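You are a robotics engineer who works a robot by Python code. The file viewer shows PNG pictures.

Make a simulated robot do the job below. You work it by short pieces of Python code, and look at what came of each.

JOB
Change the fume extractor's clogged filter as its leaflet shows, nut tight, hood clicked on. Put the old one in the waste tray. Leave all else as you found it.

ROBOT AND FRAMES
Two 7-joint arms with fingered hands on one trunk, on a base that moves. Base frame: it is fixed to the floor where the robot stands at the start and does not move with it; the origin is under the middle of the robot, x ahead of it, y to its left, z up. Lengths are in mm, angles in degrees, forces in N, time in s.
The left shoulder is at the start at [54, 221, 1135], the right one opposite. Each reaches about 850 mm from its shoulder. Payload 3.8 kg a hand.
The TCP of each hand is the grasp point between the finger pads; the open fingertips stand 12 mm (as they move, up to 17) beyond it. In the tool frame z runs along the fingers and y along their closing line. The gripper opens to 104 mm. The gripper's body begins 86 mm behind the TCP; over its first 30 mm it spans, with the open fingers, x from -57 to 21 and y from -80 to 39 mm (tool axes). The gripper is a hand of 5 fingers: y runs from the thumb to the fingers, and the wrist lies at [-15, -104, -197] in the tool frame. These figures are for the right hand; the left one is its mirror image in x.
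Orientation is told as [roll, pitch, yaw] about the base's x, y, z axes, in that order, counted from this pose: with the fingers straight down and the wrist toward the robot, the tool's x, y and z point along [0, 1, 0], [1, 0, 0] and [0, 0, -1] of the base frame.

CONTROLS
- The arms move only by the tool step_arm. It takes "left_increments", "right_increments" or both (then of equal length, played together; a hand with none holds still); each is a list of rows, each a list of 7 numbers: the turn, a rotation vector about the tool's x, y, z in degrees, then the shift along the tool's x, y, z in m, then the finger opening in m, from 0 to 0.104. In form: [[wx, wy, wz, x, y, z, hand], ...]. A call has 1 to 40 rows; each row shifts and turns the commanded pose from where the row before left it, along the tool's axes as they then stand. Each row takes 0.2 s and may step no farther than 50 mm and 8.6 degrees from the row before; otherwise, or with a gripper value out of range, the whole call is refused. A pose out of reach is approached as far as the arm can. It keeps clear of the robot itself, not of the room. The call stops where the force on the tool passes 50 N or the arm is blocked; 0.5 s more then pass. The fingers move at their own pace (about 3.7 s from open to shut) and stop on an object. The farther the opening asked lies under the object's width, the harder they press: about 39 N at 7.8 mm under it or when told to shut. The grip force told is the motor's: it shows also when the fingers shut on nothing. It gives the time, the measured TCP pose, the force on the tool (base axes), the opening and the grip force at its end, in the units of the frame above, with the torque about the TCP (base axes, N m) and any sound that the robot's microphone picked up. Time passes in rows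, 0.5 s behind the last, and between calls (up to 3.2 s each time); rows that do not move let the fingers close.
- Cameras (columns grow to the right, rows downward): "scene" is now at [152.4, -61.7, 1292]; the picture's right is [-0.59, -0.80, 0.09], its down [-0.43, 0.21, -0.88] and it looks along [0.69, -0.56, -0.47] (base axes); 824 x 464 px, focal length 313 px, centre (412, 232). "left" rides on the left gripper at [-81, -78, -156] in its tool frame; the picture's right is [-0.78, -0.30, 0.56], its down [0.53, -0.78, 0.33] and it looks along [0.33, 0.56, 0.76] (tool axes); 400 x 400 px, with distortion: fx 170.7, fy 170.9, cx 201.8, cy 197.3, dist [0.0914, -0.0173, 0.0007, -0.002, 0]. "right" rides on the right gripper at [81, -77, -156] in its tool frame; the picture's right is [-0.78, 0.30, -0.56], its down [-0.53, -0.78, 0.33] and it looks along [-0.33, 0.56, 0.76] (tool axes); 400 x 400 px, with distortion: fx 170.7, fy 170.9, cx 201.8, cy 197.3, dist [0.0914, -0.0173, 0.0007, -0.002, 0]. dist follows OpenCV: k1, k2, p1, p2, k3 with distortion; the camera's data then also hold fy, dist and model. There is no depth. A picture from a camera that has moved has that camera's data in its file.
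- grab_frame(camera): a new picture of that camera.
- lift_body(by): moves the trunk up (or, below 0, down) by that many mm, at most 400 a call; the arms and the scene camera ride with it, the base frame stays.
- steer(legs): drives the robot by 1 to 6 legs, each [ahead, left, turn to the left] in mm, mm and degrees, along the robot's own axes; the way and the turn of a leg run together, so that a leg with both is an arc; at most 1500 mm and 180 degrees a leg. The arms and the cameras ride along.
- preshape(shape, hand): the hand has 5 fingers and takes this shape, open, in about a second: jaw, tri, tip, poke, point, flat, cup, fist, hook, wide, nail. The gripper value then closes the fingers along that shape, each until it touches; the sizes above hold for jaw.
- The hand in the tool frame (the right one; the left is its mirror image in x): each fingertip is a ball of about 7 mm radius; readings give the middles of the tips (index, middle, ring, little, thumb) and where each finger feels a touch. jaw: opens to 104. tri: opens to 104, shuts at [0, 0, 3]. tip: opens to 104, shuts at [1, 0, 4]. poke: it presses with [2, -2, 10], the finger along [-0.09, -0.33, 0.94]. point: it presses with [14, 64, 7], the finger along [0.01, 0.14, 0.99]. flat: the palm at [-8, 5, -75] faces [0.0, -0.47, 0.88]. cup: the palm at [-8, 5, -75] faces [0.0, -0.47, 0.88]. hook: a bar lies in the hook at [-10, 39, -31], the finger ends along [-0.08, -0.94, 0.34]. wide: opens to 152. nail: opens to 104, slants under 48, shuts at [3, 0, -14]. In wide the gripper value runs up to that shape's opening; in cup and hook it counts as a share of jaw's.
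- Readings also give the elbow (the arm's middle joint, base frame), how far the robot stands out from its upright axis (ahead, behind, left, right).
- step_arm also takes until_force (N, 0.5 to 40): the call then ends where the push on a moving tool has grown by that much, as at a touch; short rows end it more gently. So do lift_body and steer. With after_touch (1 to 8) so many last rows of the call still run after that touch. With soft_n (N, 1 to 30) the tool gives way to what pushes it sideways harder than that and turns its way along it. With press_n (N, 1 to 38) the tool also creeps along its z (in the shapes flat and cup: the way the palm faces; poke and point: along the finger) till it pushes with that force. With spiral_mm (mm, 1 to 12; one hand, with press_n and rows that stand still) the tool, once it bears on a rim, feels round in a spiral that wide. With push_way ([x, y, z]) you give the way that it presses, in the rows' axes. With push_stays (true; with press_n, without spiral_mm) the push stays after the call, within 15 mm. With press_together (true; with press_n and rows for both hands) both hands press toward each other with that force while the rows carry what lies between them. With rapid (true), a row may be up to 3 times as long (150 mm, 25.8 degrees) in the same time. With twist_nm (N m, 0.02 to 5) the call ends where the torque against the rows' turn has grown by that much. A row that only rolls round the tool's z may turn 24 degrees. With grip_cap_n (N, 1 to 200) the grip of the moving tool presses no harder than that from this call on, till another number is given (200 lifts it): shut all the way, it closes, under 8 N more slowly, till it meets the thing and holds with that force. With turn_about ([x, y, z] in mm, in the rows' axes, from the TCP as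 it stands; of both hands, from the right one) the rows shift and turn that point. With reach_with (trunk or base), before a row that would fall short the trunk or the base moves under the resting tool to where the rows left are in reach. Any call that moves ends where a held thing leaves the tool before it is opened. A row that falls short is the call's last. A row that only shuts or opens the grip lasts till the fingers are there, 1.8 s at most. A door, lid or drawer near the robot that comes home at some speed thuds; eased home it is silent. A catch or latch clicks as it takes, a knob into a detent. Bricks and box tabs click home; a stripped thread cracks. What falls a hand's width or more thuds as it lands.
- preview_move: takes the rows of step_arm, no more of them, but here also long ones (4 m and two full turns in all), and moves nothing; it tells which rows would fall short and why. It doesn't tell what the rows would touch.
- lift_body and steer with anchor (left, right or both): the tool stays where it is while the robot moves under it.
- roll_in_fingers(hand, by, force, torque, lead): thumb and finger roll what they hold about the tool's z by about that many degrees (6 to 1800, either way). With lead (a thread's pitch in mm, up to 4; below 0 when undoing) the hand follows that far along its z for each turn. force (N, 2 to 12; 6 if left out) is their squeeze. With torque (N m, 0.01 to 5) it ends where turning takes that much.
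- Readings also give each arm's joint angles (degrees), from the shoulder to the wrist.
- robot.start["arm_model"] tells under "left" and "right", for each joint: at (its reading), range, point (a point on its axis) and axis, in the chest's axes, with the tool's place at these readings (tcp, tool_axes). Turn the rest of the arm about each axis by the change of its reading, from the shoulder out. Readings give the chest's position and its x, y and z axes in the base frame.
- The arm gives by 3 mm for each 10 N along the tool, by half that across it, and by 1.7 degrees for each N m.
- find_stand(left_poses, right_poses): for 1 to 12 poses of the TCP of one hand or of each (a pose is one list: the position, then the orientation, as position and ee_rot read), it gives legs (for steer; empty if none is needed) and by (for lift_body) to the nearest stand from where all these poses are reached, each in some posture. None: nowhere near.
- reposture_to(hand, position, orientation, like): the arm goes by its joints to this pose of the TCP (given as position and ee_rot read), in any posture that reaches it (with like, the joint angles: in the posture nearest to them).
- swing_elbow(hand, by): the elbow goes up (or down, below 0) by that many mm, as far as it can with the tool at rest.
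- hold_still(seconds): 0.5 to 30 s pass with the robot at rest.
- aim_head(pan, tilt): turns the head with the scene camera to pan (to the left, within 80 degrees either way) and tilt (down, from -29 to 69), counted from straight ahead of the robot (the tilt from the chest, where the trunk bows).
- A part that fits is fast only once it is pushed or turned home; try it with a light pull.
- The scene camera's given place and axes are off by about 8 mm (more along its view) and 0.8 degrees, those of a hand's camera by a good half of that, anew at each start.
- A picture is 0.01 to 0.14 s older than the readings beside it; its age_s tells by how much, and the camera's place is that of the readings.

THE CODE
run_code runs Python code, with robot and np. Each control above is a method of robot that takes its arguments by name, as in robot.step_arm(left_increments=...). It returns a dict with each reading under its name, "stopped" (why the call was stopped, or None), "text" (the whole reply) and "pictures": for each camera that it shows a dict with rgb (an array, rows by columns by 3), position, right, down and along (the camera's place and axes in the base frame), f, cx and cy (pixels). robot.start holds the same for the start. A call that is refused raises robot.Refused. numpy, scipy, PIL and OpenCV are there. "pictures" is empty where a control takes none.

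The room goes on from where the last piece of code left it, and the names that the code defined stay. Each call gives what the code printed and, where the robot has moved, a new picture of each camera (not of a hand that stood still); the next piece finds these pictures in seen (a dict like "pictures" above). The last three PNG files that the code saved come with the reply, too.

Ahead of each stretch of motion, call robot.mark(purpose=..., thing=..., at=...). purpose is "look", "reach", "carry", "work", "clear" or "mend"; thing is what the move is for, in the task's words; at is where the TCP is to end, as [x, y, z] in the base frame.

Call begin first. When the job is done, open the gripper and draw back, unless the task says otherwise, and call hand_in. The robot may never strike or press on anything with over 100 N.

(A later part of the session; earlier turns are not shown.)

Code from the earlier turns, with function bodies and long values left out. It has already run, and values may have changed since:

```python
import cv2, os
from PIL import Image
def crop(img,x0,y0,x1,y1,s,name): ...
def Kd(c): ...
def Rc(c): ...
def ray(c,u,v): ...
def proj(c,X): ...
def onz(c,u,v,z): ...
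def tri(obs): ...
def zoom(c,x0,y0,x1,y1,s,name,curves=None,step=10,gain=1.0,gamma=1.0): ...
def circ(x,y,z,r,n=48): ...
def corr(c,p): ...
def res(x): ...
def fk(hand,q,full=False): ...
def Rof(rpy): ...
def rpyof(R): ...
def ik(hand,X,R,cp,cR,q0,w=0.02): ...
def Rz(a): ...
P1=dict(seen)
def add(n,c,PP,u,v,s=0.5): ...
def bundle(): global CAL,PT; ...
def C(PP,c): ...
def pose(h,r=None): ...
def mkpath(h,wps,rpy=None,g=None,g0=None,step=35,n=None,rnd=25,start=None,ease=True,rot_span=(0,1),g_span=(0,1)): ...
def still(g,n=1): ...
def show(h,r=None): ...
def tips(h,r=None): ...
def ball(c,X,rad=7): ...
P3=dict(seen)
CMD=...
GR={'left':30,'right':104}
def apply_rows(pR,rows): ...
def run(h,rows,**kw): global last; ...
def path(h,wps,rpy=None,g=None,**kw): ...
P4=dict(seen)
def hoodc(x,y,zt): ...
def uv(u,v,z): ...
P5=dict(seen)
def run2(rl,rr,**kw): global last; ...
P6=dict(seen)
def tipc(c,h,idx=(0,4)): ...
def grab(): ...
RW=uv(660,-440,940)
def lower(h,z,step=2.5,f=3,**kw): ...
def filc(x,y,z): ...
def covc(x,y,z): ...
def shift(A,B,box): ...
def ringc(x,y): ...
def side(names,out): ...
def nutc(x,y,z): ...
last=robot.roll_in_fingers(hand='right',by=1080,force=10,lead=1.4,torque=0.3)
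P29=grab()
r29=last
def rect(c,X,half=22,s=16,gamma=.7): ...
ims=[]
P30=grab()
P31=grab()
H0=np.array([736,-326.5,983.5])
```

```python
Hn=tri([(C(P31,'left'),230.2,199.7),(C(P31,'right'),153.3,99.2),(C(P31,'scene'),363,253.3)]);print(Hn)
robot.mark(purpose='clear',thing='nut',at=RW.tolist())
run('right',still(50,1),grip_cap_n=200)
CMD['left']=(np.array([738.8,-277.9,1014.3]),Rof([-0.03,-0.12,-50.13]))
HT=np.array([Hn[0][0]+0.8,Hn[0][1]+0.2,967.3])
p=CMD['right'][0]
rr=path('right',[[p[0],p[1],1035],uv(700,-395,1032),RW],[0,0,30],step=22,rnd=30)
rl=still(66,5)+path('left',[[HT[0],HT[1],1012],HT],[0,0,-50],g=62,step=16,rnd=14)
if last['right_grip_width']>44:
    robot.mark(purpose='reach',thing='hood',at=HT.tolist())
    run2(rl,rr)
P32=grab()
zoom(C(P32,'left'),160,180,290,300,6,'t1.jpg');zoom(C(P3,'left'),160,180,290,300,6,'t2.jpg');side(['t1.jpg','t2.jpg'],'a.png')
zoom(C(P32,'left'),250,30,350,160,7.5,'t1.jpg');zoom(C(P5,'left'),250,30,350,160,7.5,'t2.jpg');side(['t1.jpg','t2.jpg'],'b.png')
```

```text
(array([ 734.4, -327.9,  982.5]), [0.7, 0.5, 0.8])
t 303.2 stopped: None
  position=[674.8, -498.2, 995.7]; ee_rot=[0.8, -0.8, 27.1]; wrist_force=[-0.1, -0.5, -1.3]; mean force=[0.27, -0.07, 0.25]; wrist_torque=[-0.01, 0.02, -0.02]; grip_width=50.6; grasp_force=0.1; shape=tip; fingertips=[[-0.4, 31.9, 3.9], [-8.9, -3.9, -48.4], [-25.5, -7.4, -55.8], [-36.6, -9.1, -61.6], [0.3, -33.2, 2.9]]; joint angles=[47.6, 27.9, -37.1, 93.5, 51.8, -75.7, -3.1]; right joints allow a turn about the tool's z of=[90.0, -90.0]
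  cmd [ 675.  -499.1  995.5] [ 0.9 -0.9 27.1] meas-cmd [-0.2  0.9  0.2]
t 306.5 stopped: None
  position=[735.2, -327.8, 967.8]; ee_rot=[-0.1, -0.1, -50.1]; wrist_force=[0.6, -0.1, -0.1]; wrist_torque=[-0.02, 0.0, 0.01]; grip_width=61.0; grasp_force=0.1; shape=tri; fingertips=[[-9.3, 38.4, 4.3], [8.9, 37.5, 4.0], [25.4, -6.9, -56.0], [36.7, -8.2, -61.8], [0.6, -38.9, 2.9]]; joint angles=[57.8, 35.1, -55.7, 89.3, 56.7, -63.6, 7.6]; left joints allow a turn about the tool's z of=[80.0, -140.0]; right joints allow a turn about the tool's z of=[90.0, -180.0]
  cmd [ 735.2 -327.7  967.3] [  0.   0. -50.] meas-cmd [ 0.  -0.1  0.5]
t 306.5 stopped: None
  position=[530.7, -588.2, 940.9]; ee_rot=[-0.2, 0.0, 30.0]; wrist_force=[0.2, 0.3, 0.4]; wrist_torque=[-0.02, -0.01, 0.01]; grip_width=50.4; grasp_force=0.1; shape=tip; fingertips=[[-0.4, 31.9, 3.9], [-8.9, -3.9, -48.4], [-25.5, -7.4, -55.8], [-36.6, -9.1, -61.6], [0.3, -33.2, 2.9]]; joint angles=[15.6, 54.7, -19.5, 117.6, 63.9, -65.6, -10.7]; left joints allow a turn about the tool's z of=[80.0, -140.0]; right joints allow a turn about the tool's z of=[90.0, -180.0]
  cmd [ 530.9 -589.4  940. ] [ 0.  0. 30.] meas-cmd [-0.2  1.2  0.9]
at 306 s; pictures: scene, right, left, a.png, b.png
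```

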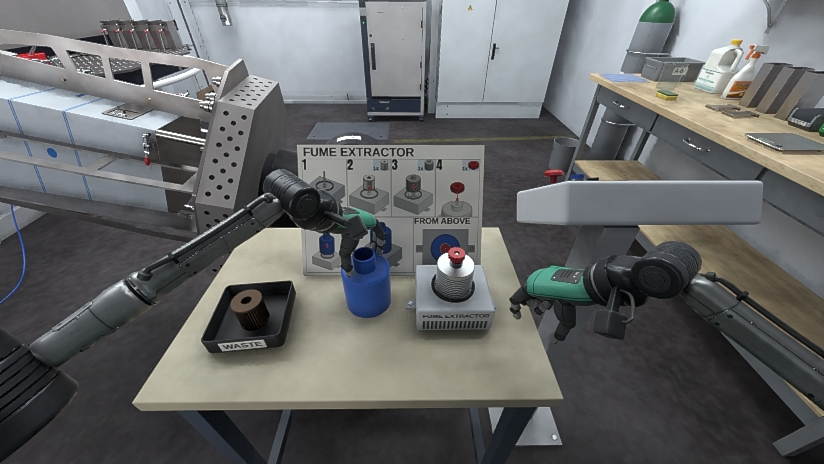

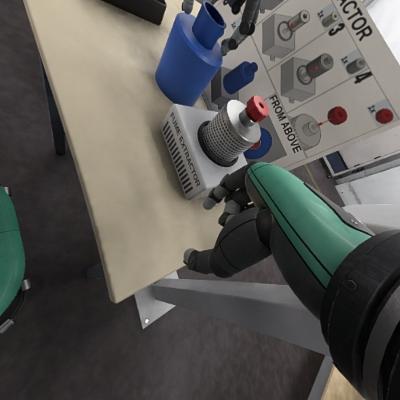

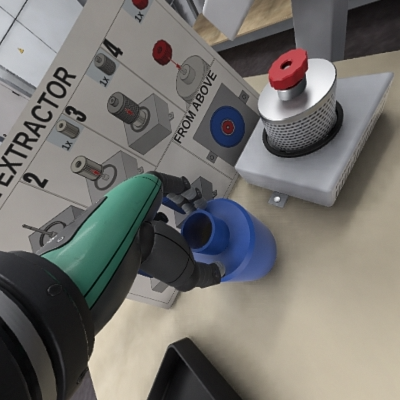

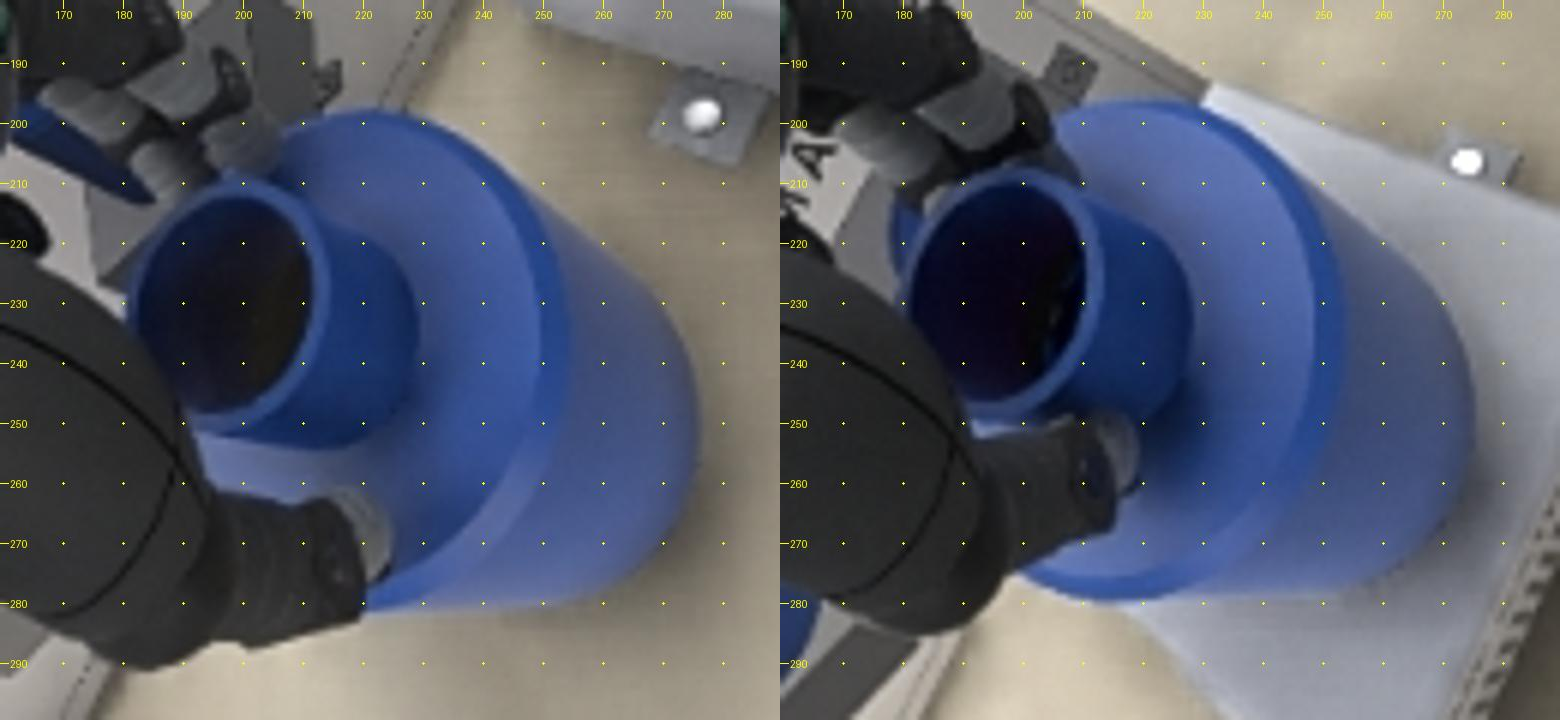

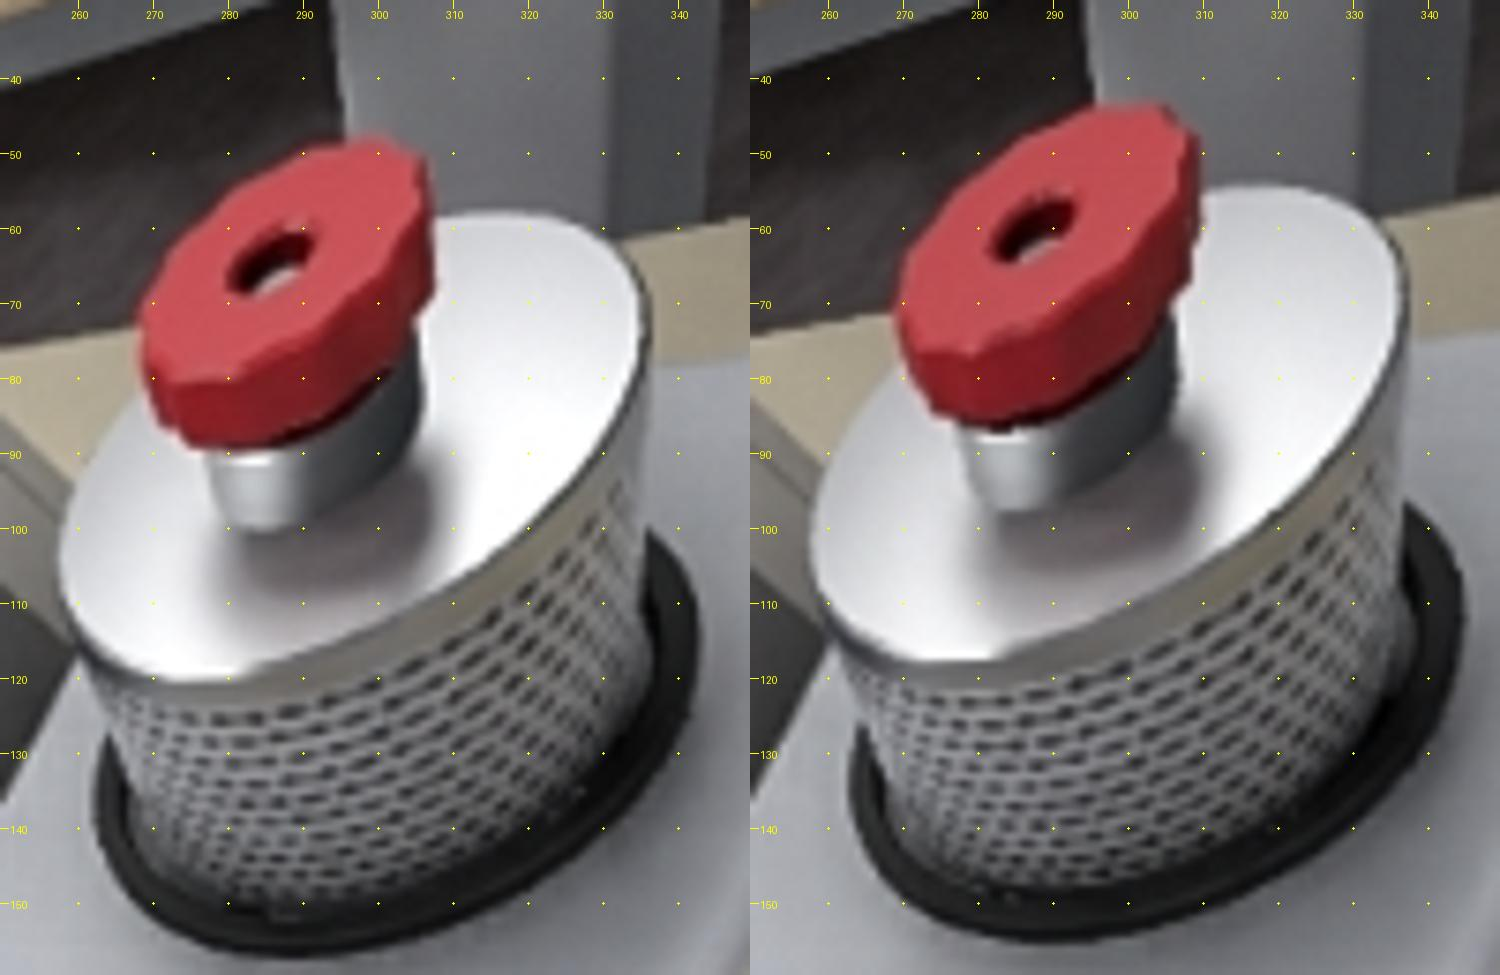

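```python
run('left',[[0,0,0,-0.0008,-0.0008,0,0.05]]+still(23,2))
robot.mark(purpose='carry',thing='hood',at=[675.3,-495.5,1027])
if last['left_grasp_force']>8:
    p=CMD['left'][0]
    run('left',path('left',[[p[0],p[1],1150],[675.5,-495.5,1152],[675.5,-495.5,1095]],step=26,rnd=30))
P33=grab()
zoom(C(P33,'left'),160,180,310,310,7,'a.png',curves=hoodc(674.4,-495.5,1110))
zoom(C(P33,'right'),185,0,370,180,6,'b.png',curves=hoodc(674.4,-495.5,1110)+[circ(674.4,-495.5,909,43.5)])
zoom(C(P33,'scene'),410,185,510,310,8,'c.png',curves=hoodc(674.4,-495.5,1110)+[circ(674.4,-495.5,909,43.5)])
```

```text
t 308.2 stopped: None
  position=[734.5, -327.8, 967.8]; ee_rot=[-0.1, -0.2, -50.2]; wrist_force=[-0.2, 0.5, -0.1]; mean force=[0.15, 0.15, 0.22]; wrist_torque=[0.03, 0.01, 0.0]; grip_width=29.1; grasp_force=34.3; shape=tri; fingertips=[[-9.5, 25.3, 3.7], [12.7, 24.4, 3.1], [25.4, -7.3, -63.3], [35.6, -7.0, -67.6], [-0.9, -25.0, 3.3]]; touch=[[-8.0, 22.5, 4.1], [8.7, 19.6, 3.2], None, None, [-0.4, -20.9, 3.2]]; joint angles=[57.6, 35.3, -55.7, 89.6, 56.7, -63.7, 7.7]; left joints allow a turn about the tool's z of=[80.0, -140.0]
  cmd [ 734.  -327.6  967.3] [  0.   0. -50.] meas-cmd [ 0.5 -0.2  0.5]
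t 312.3 stopped: None
  position=[675.9, -497.4, 1096.6]; ee_rot=[0.0, -0.2, -50.2]; wrist_force=[-0.5, -0.3, -1.5]; wrist_torque=[0.0, 0.01, -0.03]; grip_width=28.2; grasp_force=31.9; shape=tri; fingertips=[[-9.2, 25.3, 4.1], [9.8, 24.0, 3.5], [24.1, -3.4, -65.5], [37.3, -4.4, -70.5], [-0.9, -25.0, 3.3]]; touch=[[-7.2, 22.4, 3.6], [8.1, 20.2, 3.6], None, None, [-0.8, -21.2, 3.0]]; joint angles=[76.3, 10.3, -60.9, 80.3, 52.6, -77.6, 24.2]; left joints allow a turn about the tool's z of=[70.0, -90.0]
  cmd [ 675.5 -495.5 1095. ] [  0.   0. -50.] meas-cmd [ 0.4 -1.9  1.6]
at 312 s; pictures: scene, left, a.png, b.png, c.png
```

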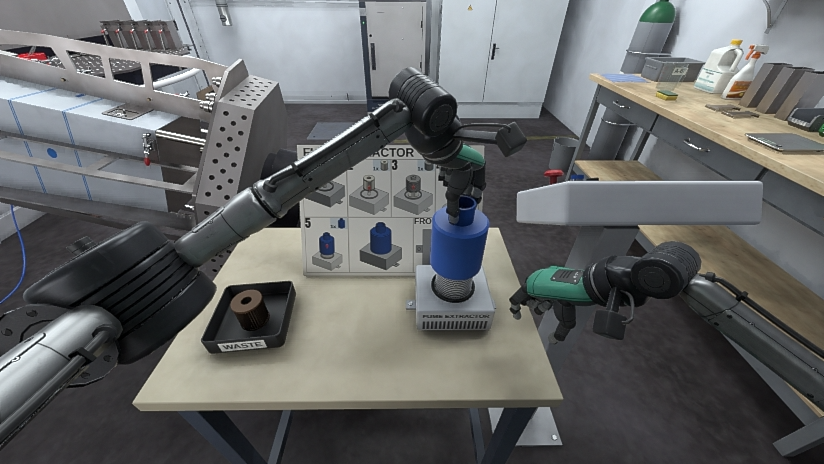

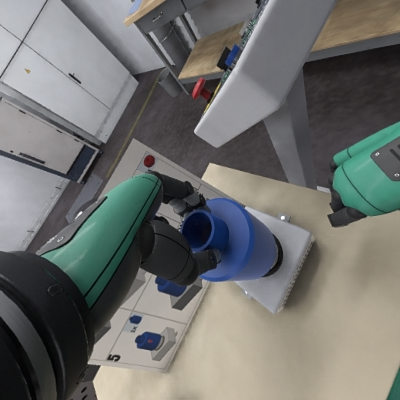

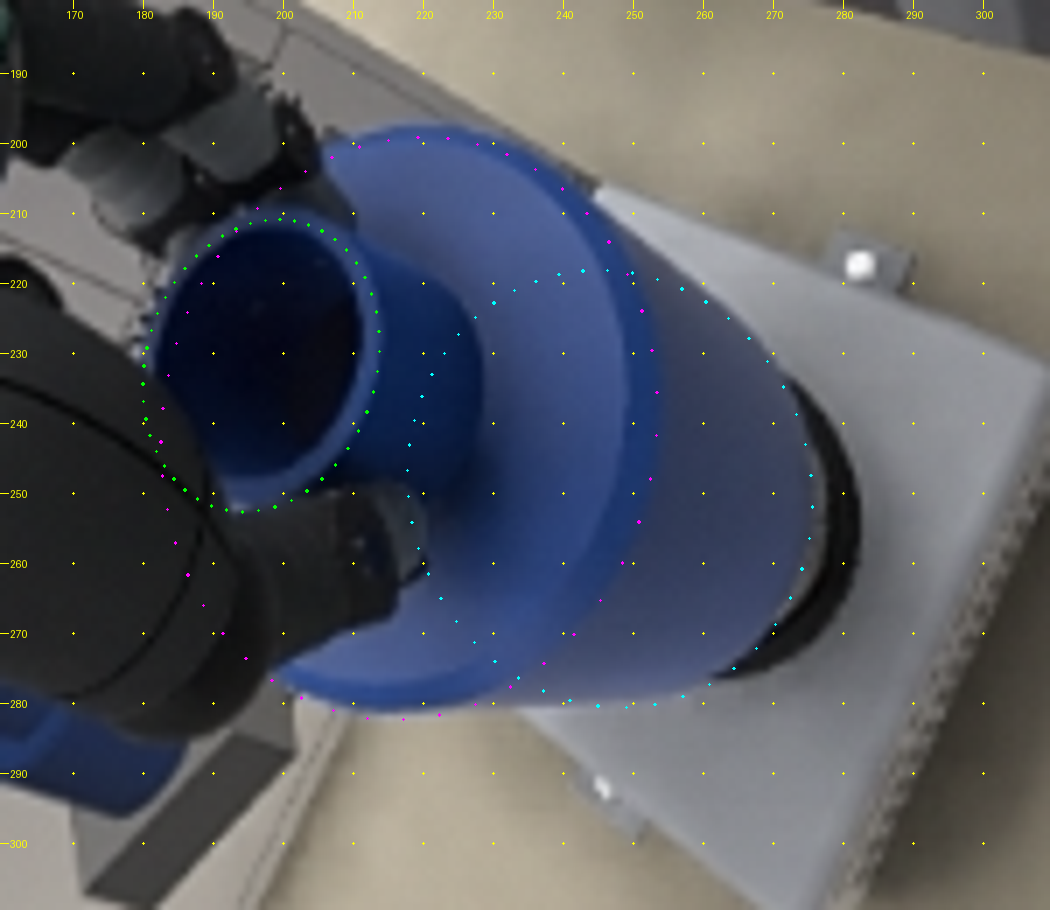

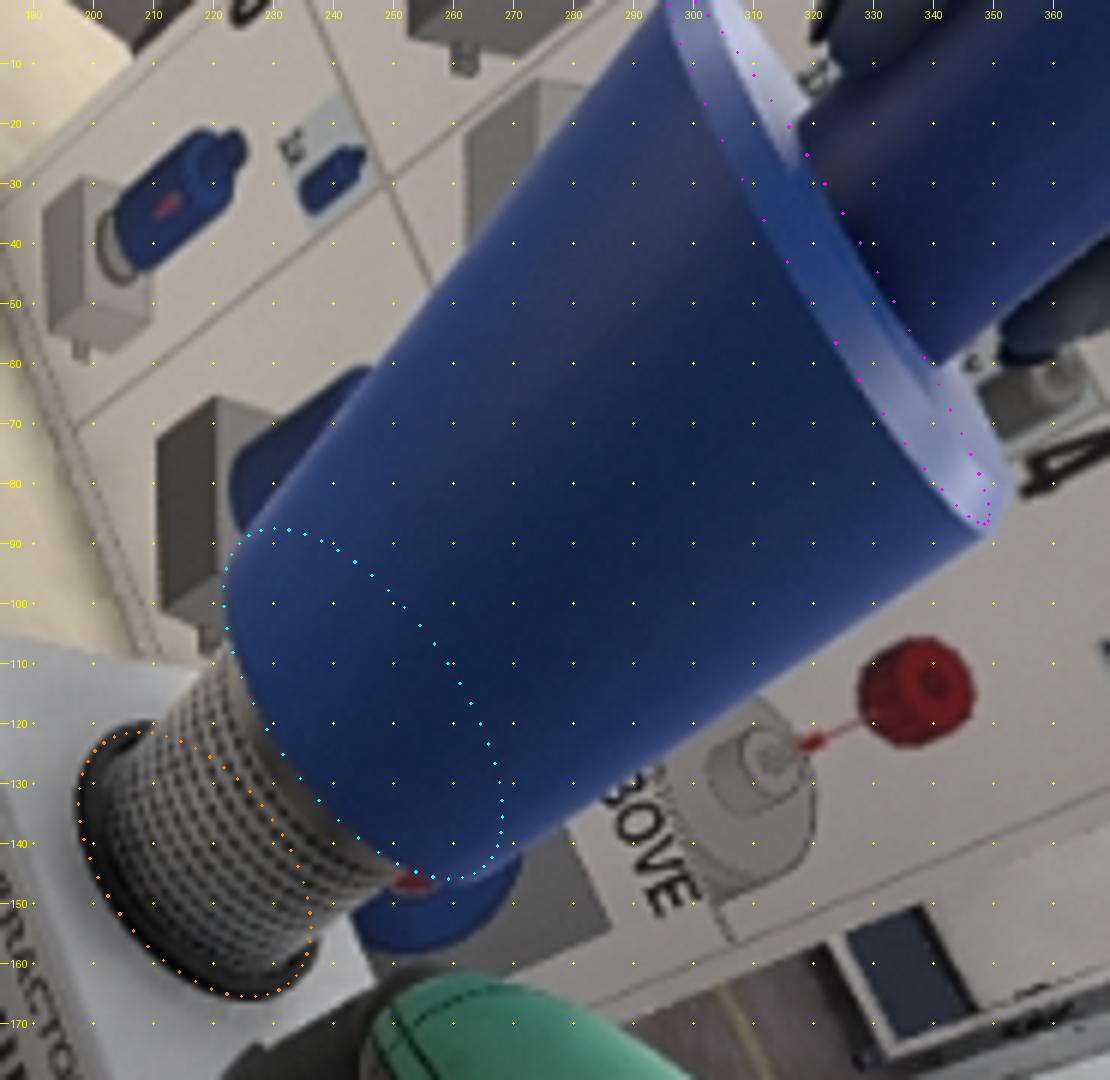

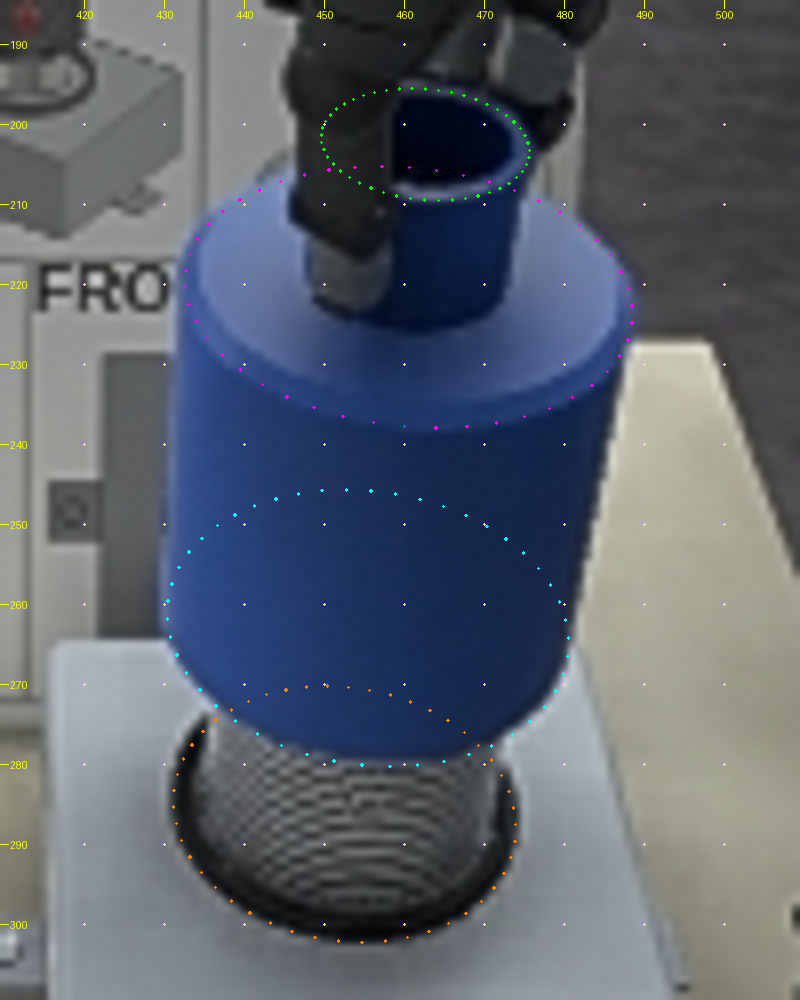

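```python
p=CMD['left'][0]
run('left',path('left',[[p[0],p[1],1040]],step=12))
P34=grab()
zoom(C(P34,'left'),190,190,300,300,7,'t1.jpg',gamma=.7);zoom(C(P4,'left'),190,190,300,300,7,'t2.jpg',gamma=.7);side(['t1.jpg','t2.jpg'],'a.png')
zoom(C(P34,'right'),185,95,265,175,13,'b.png',curves=hoodc(674.4,-495.5,1056)+[circ(674.4,-495.5,909,43.5)],gamma=.7)
zoom(C(P34,'scene'),420,245,490,310,11,'t1.jpg',curves=hoodc(674.4,-495.5,1056)+[circ(674.4,-495.5,909,43.5)],gamma=.7);zoom(C(P4,'scene'),420,245,490,310,11,'t2.jpg',curves=hoodc(674.4,-495.5,1062)+[circ(674.4,-495.5,909,43.5)],gamma=.7);side(['t1.jpg','t2.jpg'],'c.png')
```

```text
t 314.0 stopped: None
  position=[677.0, -496.8, 1040.5]; ee_rot=[0.0, -0.2, -50.2]; wrist_force=[0.4, 0.3, -1.4]; wrist_torque=[0.01, 0.0, -0.05]; grip_width=29.1; grasp_force=33.1; shape=tri; fingertips=[[-10.1, 24.3, 3.5], [7.9, 24.0, 4.3], [24.1, -3.4, -65.5], [37.3, -4.4, -70.5], [0.3, -25.9, 3.2]]; touch=[[-9.5, 20.7, 4.6], [6.2, 19.4, 3.9], None, None, [0.0, -21.9, 2.7]]; joint angles=[71.8, 11.7, -64.3, 80.7, 50.0, -72.2, 25.0]; left joints allow a turn about the tool's z of=[70.0, -90.0]
  cmd [ 675.5 -495.5 1040. ] [  0.   0. -50.] meas-cmd [ 1.5 -1.3  0.5]
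at 314 s; pictures: scene, left, a.png, b.png, c.png
```

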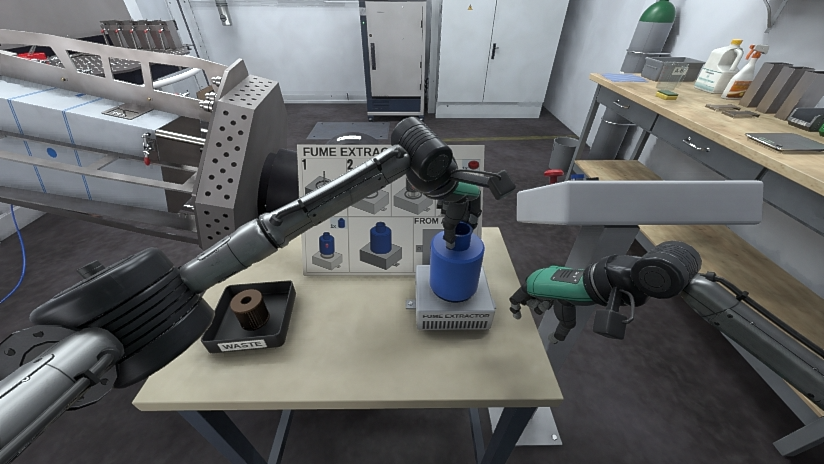

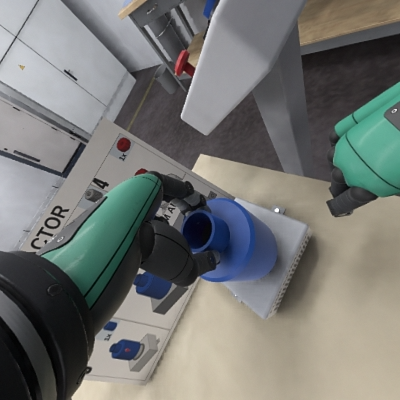

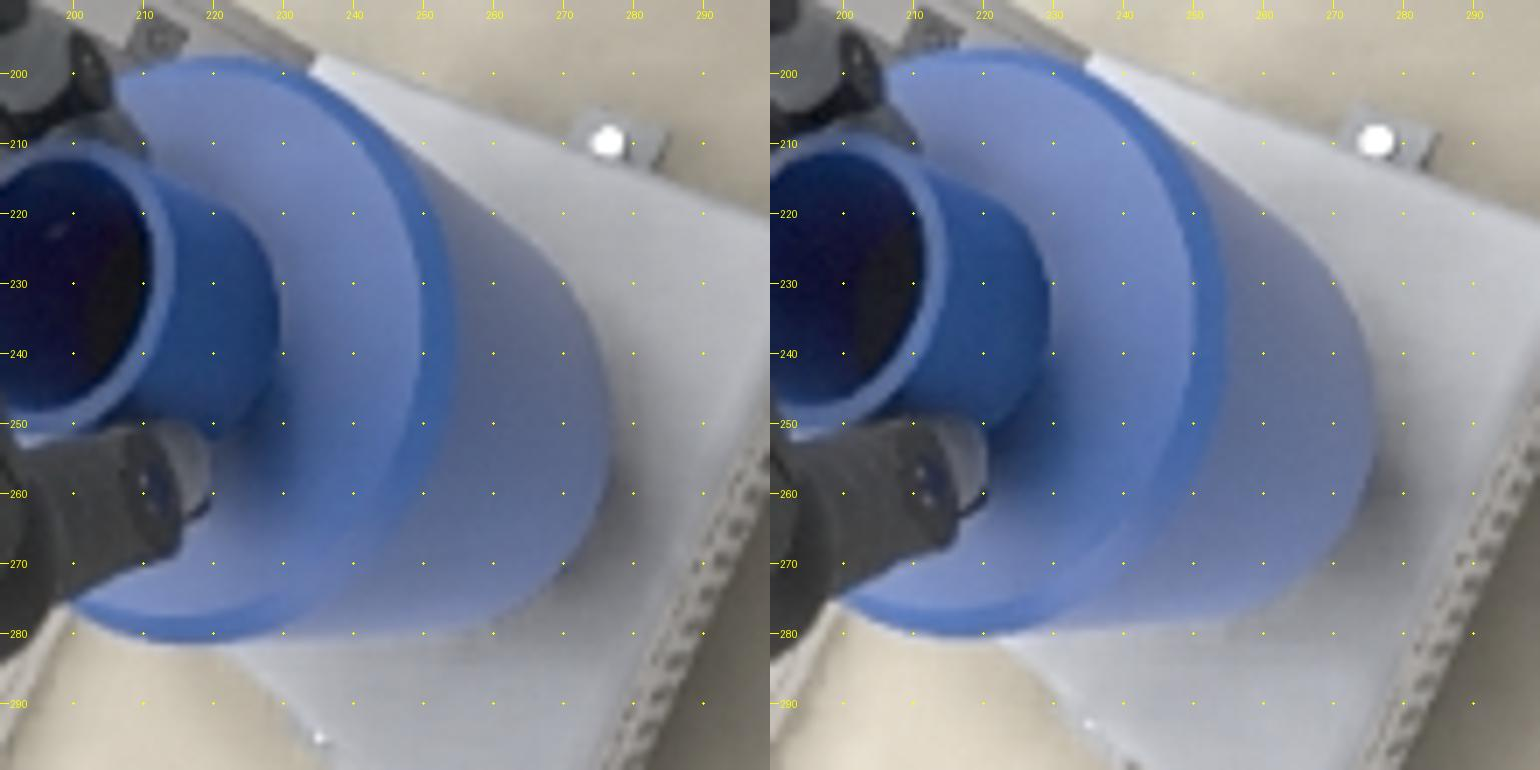

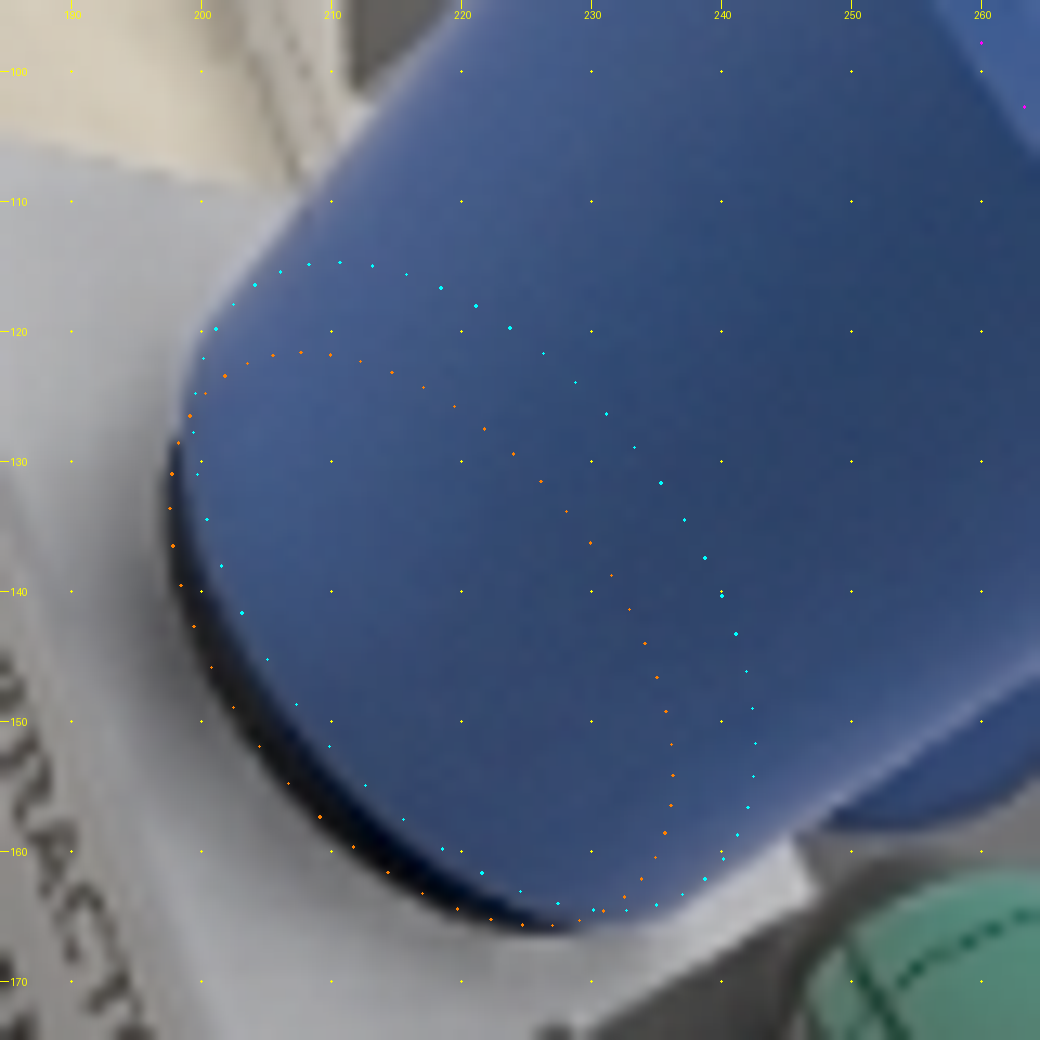

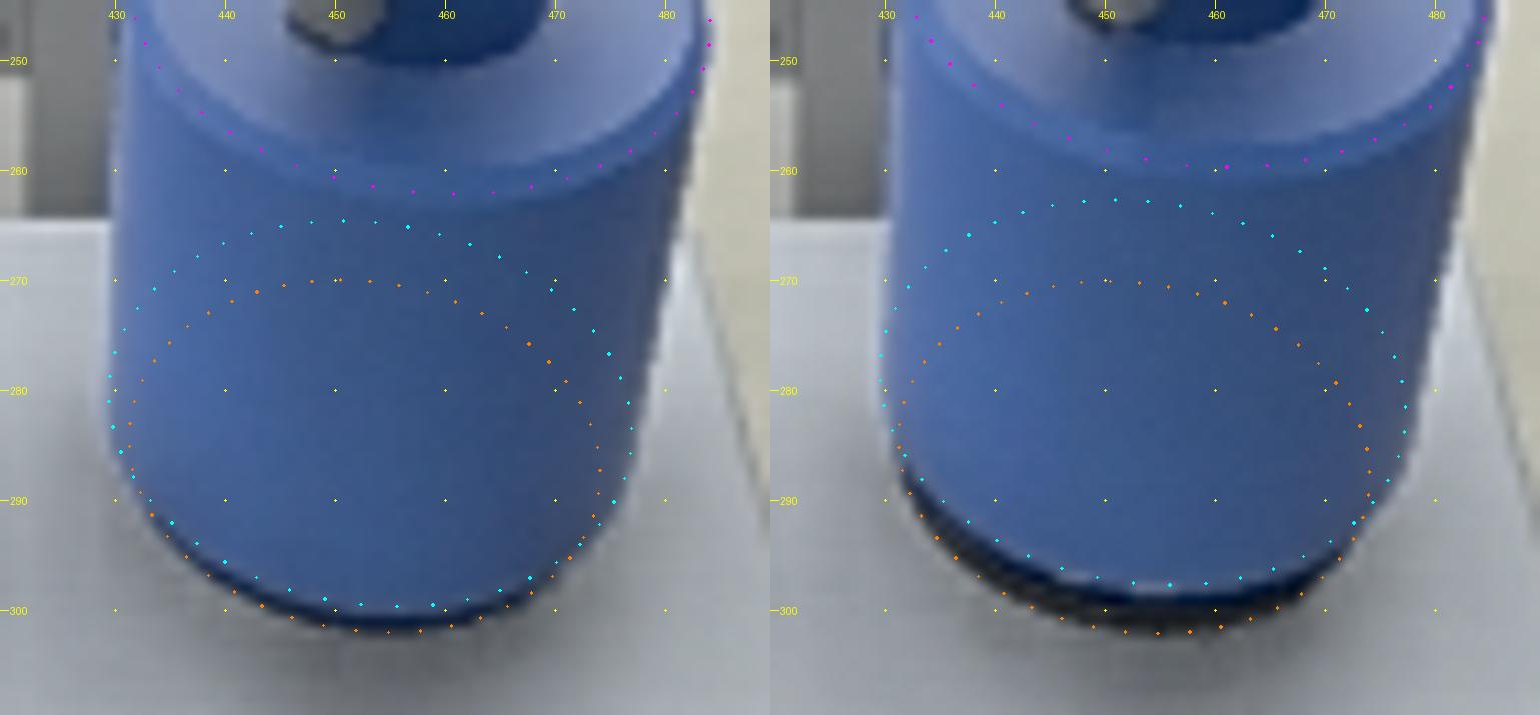

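```python
robot.mark(purpose='work',thing='hood',at=[676.5,-496.5,1026])
lower('left',1014,step=1.5,f=28)
P35=grab()
zoom(C(P35,'left'),160,180,290,300,6,'t1.jpg');zoom(C(P3,'left'),160,180,290,300,6,'t2.jpg');side(['t1.jpg','t2.jpg'],'a.png')
zoom(C(P35,'right'),185,95,265,175,13,'b.png',curves=hoodc(674.4,-495.5,1042),gamma=.7)
zoom(C(P35,'scene'),420,220,490,310,11,'t1.jpg',curves=hoodc(674.4,-495.5,1042),gamma=.7);zoom(C(P3,'scene'),420,220,490,310,11,'t2.jpg',curves=hoodc(674.4,-495.5,1042),gamma=.7);side(['t1.jpg','t2.jpg'],'c.png')
```

```text
t 318.1 stopped: None
  position=[675.0, -496.5, 1028.2]; ee_rot=[0.0, -0.8, -50.4]; wrist_force=[1.2, 0.3, 17.9]; wrist_torque=[0.06, 0.08, -0.07]; grip_width=29.8; grasp_force=35.3; shape=tri; fingertips=[[-8.9, 25.3, 3.9], [10.4, 23.9, 4.6], [24.1, -3.4, -65.5], [37.3, -4.4, -70.5], [0.3, -25.9, 3.2]]; touch=[[-7.8, 20.6, 3.9], [8.5, 19.5, 4.0], None, None, [-0.4, -20.8, 2.7]]; joint angles=[70.2, 11.9, -64.7, 80.6, 48.6, -70.3, 24.8]; left joints allow a turn about the tool's z of=[70.0, -90.0]; heard=snap
  cmd [ 675.5 -495.5 1014. ] [  0.   0. -50.] meas-cmd [-0.5 -1.  14.2]
at 318 s; pictures: scene, left, a.png, b.png, c.png
```

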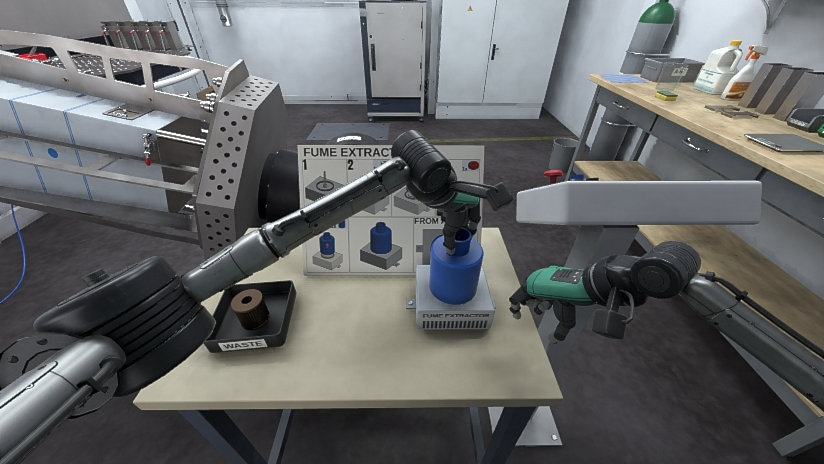

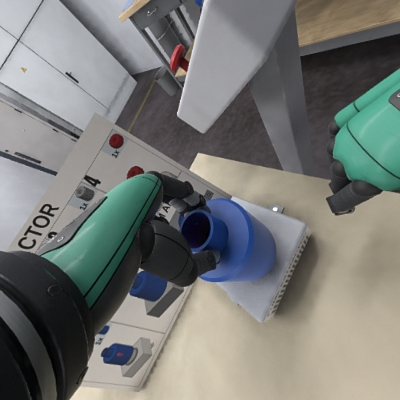

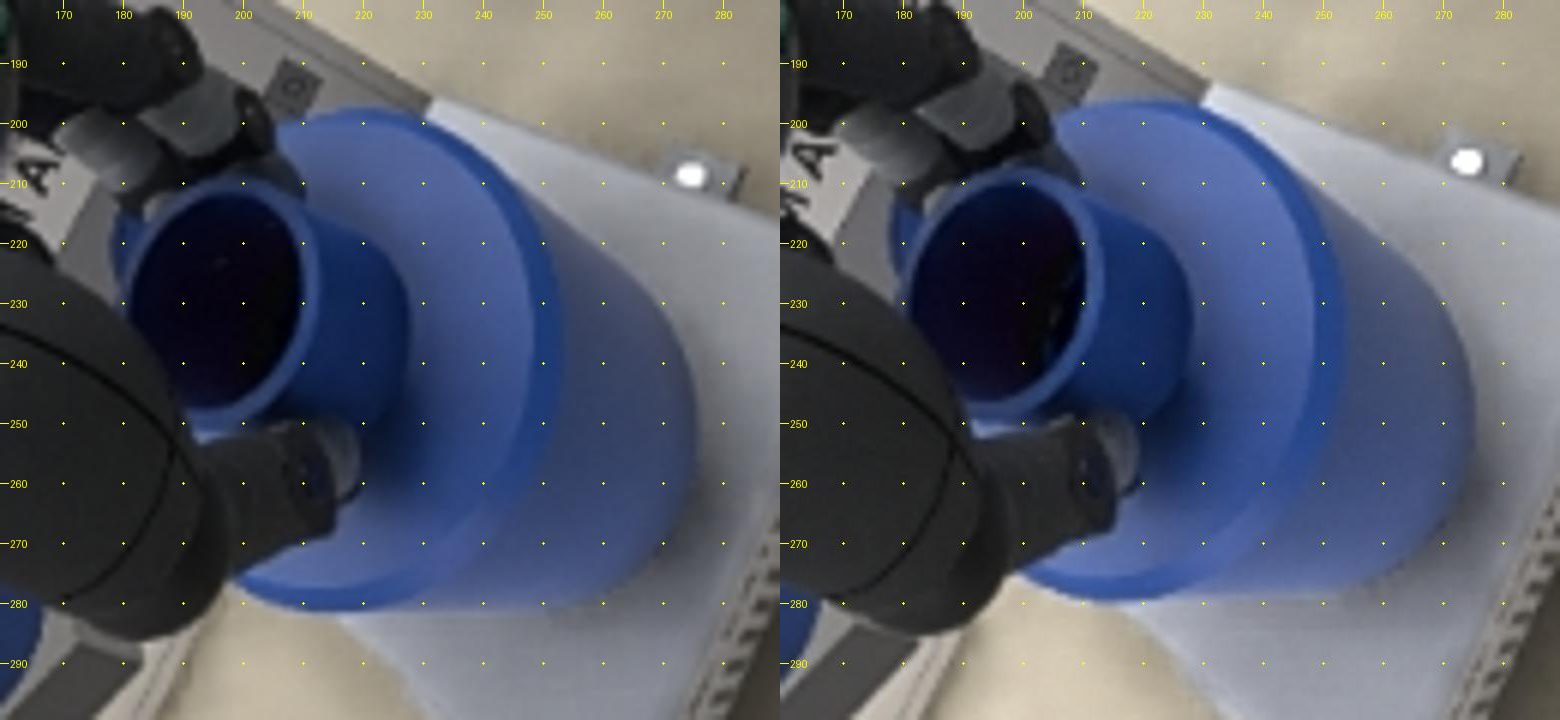

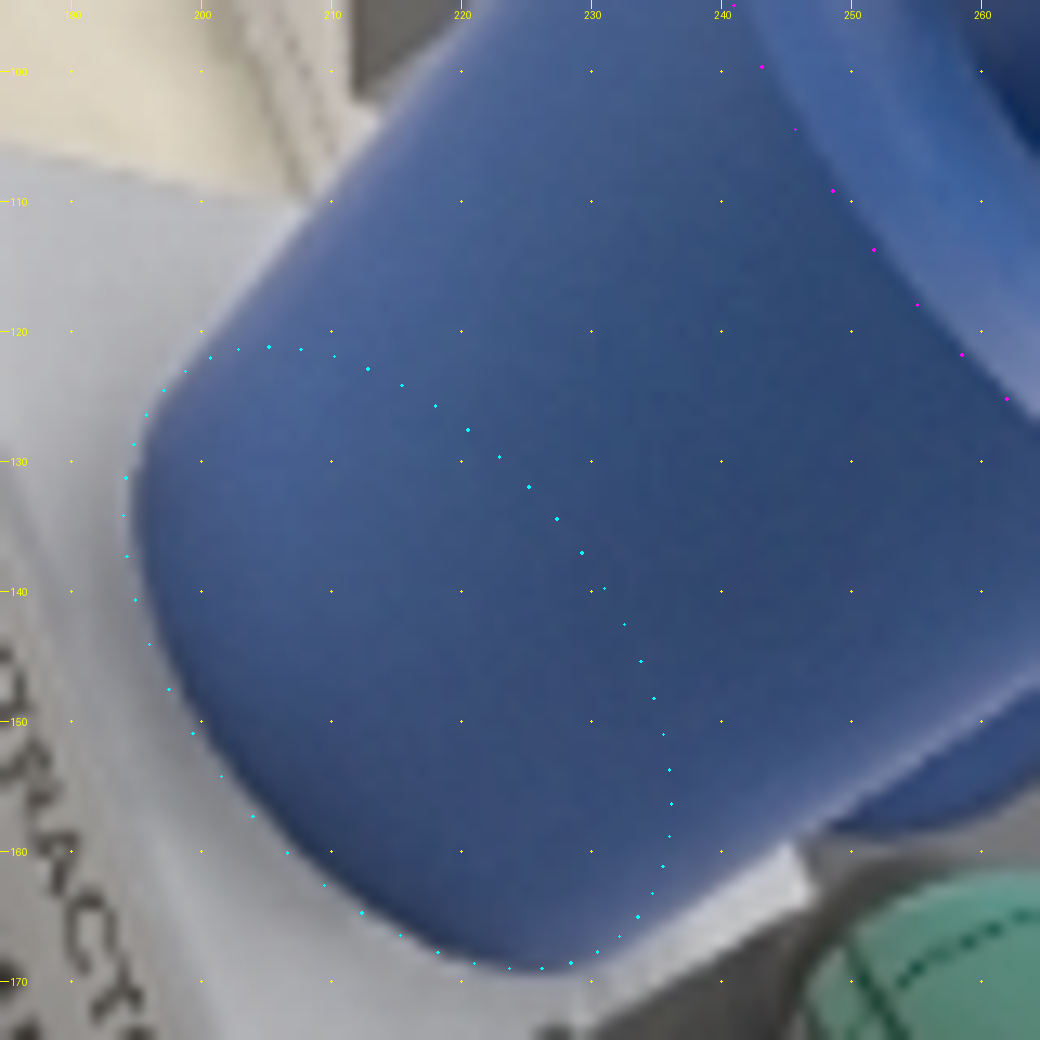

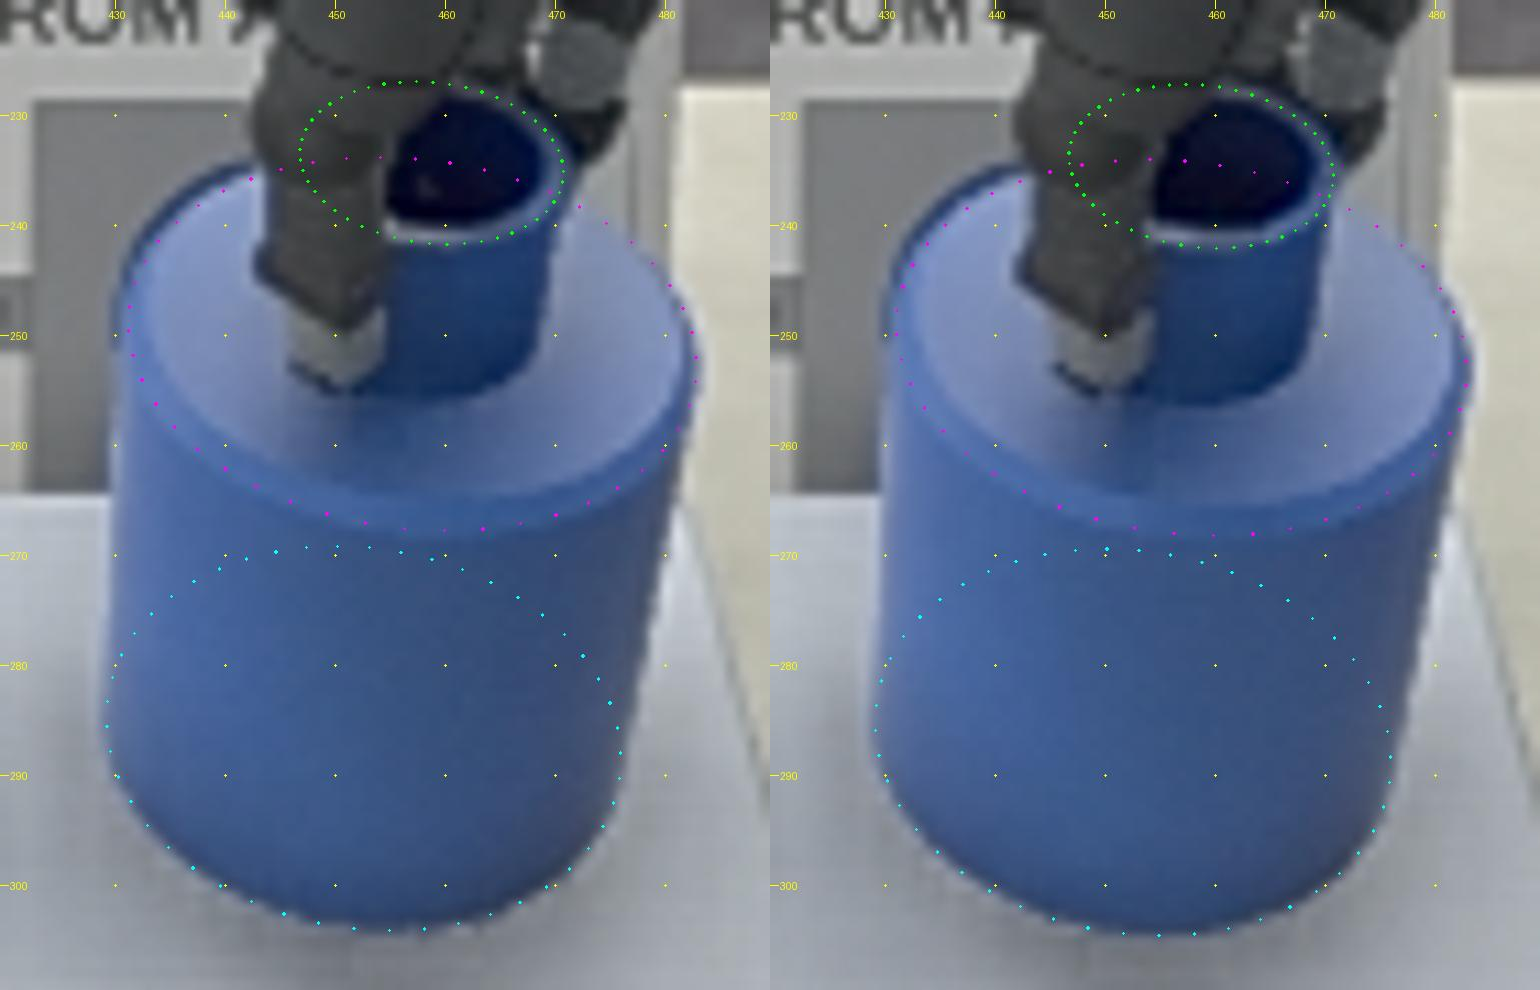

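```python
robot.mark(purpose='work',thing='hood',at=[675.5,-496.5,1029])
g=GR['left']/1000
fz=last['left_wrist_force'][2];d=5.0
for i in range(4):
    run('left',[[0,0,0,0,0,-d/2000,g]]*2)
    f2=last['left_wrist_force'][2];k=max((fz-f2)/d,1.3);fz=f2
    if fz<-3.2 or 'heard' in last or last['left_position'][2]>1031.5: break
    d=min((fz+4.3)/k,9)
    print('k',k,'next',d)
```

```text
t 318.7 stopped: None
  position=[675.2, -496.4, 1028.6]; ee_rot=[0.0, -0.4, -50.3]; wrist_force=[0.6, 0.8, 10.0]; wrist_torque=[0.07, 0.03, -0.02]; grip_width=29.9; grasp_force=34.0; shape=tri; fingertips=[[-10.1, 25.1, 4.4], [10.4, 23.9, 4.6], [24.1, -3.4, -65.5], [37.3, -4.4, -70.5], [0.3, -25.9, 3.2]]; touch=[[-8.5, 20.9, 4.1], [7.5, 19.5, 3.5], None, None, [0.1, -21.3, 2.1]]; joint angles=[70.4, 11.7, -64.7, 80.4, 48.8, -70.7, 24.8]; left joints allow a turn about the tool's z of=[70.0, -90.0]
  cmd [ 675.5 -495.5 1019. ] [  0.   0. -50.] meas-cmd [-0.3 -0.9  9.6]
k 1.5799999999999996 next 9
t 319.4 stopped: None
  position=[675.4, -497.1, 1028.3]; ee_rot=[-0.2, -0.2, -50.4]; wrist_force=[-1.6, -0.9, -5.5]; wrist_torque=[-0.03, 0.01, -0.04]; grip_width=29.8; grasp_force=33.1; shape=tri; fingertips=[[-10.1, 25.1, 4.4], [10.4, 23.9, 4.6], [24.1, -3.4, -65.5], [37.3, -4.4, -70.5], [0.3, -25.9, 3.2]]; touch=[[-7.9, 21.2, 3.4], [7.2, 19.9, 4.0], None, None, [-0.1, -21.1, 3.2]]; joint angles=[70.5, 11.7, -64.5, 80.6, 49.0, -71.3, 24.8]; left joints allow a turn about the tool's z of=[70.0, -90.0]
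  cmd [ 675.5 -495.5 1028. ] [  0.   0. -50.] meas-cmd [-0.1 -1.6  0.3]
at 319 s; pictures: scene
```

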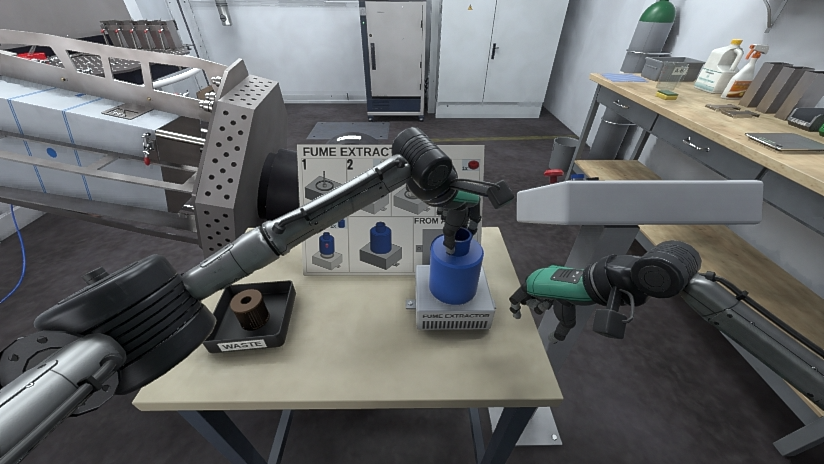

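```python
END=uv(630,-120,1110)
robot.mark(purpose='clear',thing='hood',at=END.tolist())
run('left',still(70,1))
if last['left_grip_width']>62:
    p=CMD['left'][0]
    run('left',path('left',[[p[0],p[1],1100],END],g=90,step=30,rnd=25))
P36=grab()
zoom(C(P36,'scene'),400,215,510,340,7,'t1.jpg');zoom(C(P1,'scene'),400,215,510,340,7,'t2.jpg');side(['t1.jpg','t2.jpg'],'a.png')
zoom(C(P36,'scene'),185,260,345,380,5,'t1.jpg');zoom(C(P1,'scene'),185,260,345,380,5,'t2.jpg');side(['t1.jpg','t2.jpg'],'b.png')
zoom(C(P36,'right'),140,40,330,220,6,'c.png',curves=hoodc(674.4,-495.5,1042))
```

```text
t 321.1 stopped: None
  position=[676.4, -497.3, 1030.6]; ee_rot=[0.0, -0.2, -50.1]; wrist_force=[0.2, 0.3, 0.1]; mean force=[-0.36, -0.53, -1.28]; wrist_torque=[-0.01, 0.01, 0.0]; grip_width=69.9; grasp_force=0.1; shape=tri; fingertips=[[-9.9, 42.2, 4.1], [9.5, 42.3, 3.7], [25.1, -7.8, -56.2], [37.3, -7.6, -62.6], [-0.3, -43.0, 3.2]]; joint angles=[70.6, 11.6, -64.5, 80.6, 49.0, -71.3, 24.9]; left joints allow a turn about the tool's z of=[70.0, -90.0]
  cmd [ 675.5 -495.5 1028. ] [  0.   0. -50.] meas-cmd [ 0.9 -1.8  2.6]
t 324.1 stopped: None
  position=[580.3, -273.1, 1110.1]; ee_rot=[0.0, -0.3, -50.1]; wrist_force=[-0.1, 0.0, 0.6]; wrist_torque=[-0.01, 0.0, 0.01]; grip_width=89.0; grasp_force=0.0; shape=tri; fingertips=[[-9.2, 51.9, 4.2], [8.5, 51.8, 4.1], [24.9, -6.6, -55.1], [35.5, -8.2, -62.3], [0.0, -52.6, 2.5]]; joint angles=[60.6, 54.6, -44.5, 130.3, 68.5, -82.8, 28.8]; left joints allow a turn about the tool's z of=[200.0, -160.0]
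  cmd [ 580.8 -271.9 1110. ] [  0.   0. -50.] meas-cmd [-0.5 -1.2  0.1]
at 324 s; pictures: scene, left, a.png, b.png, c.png
```

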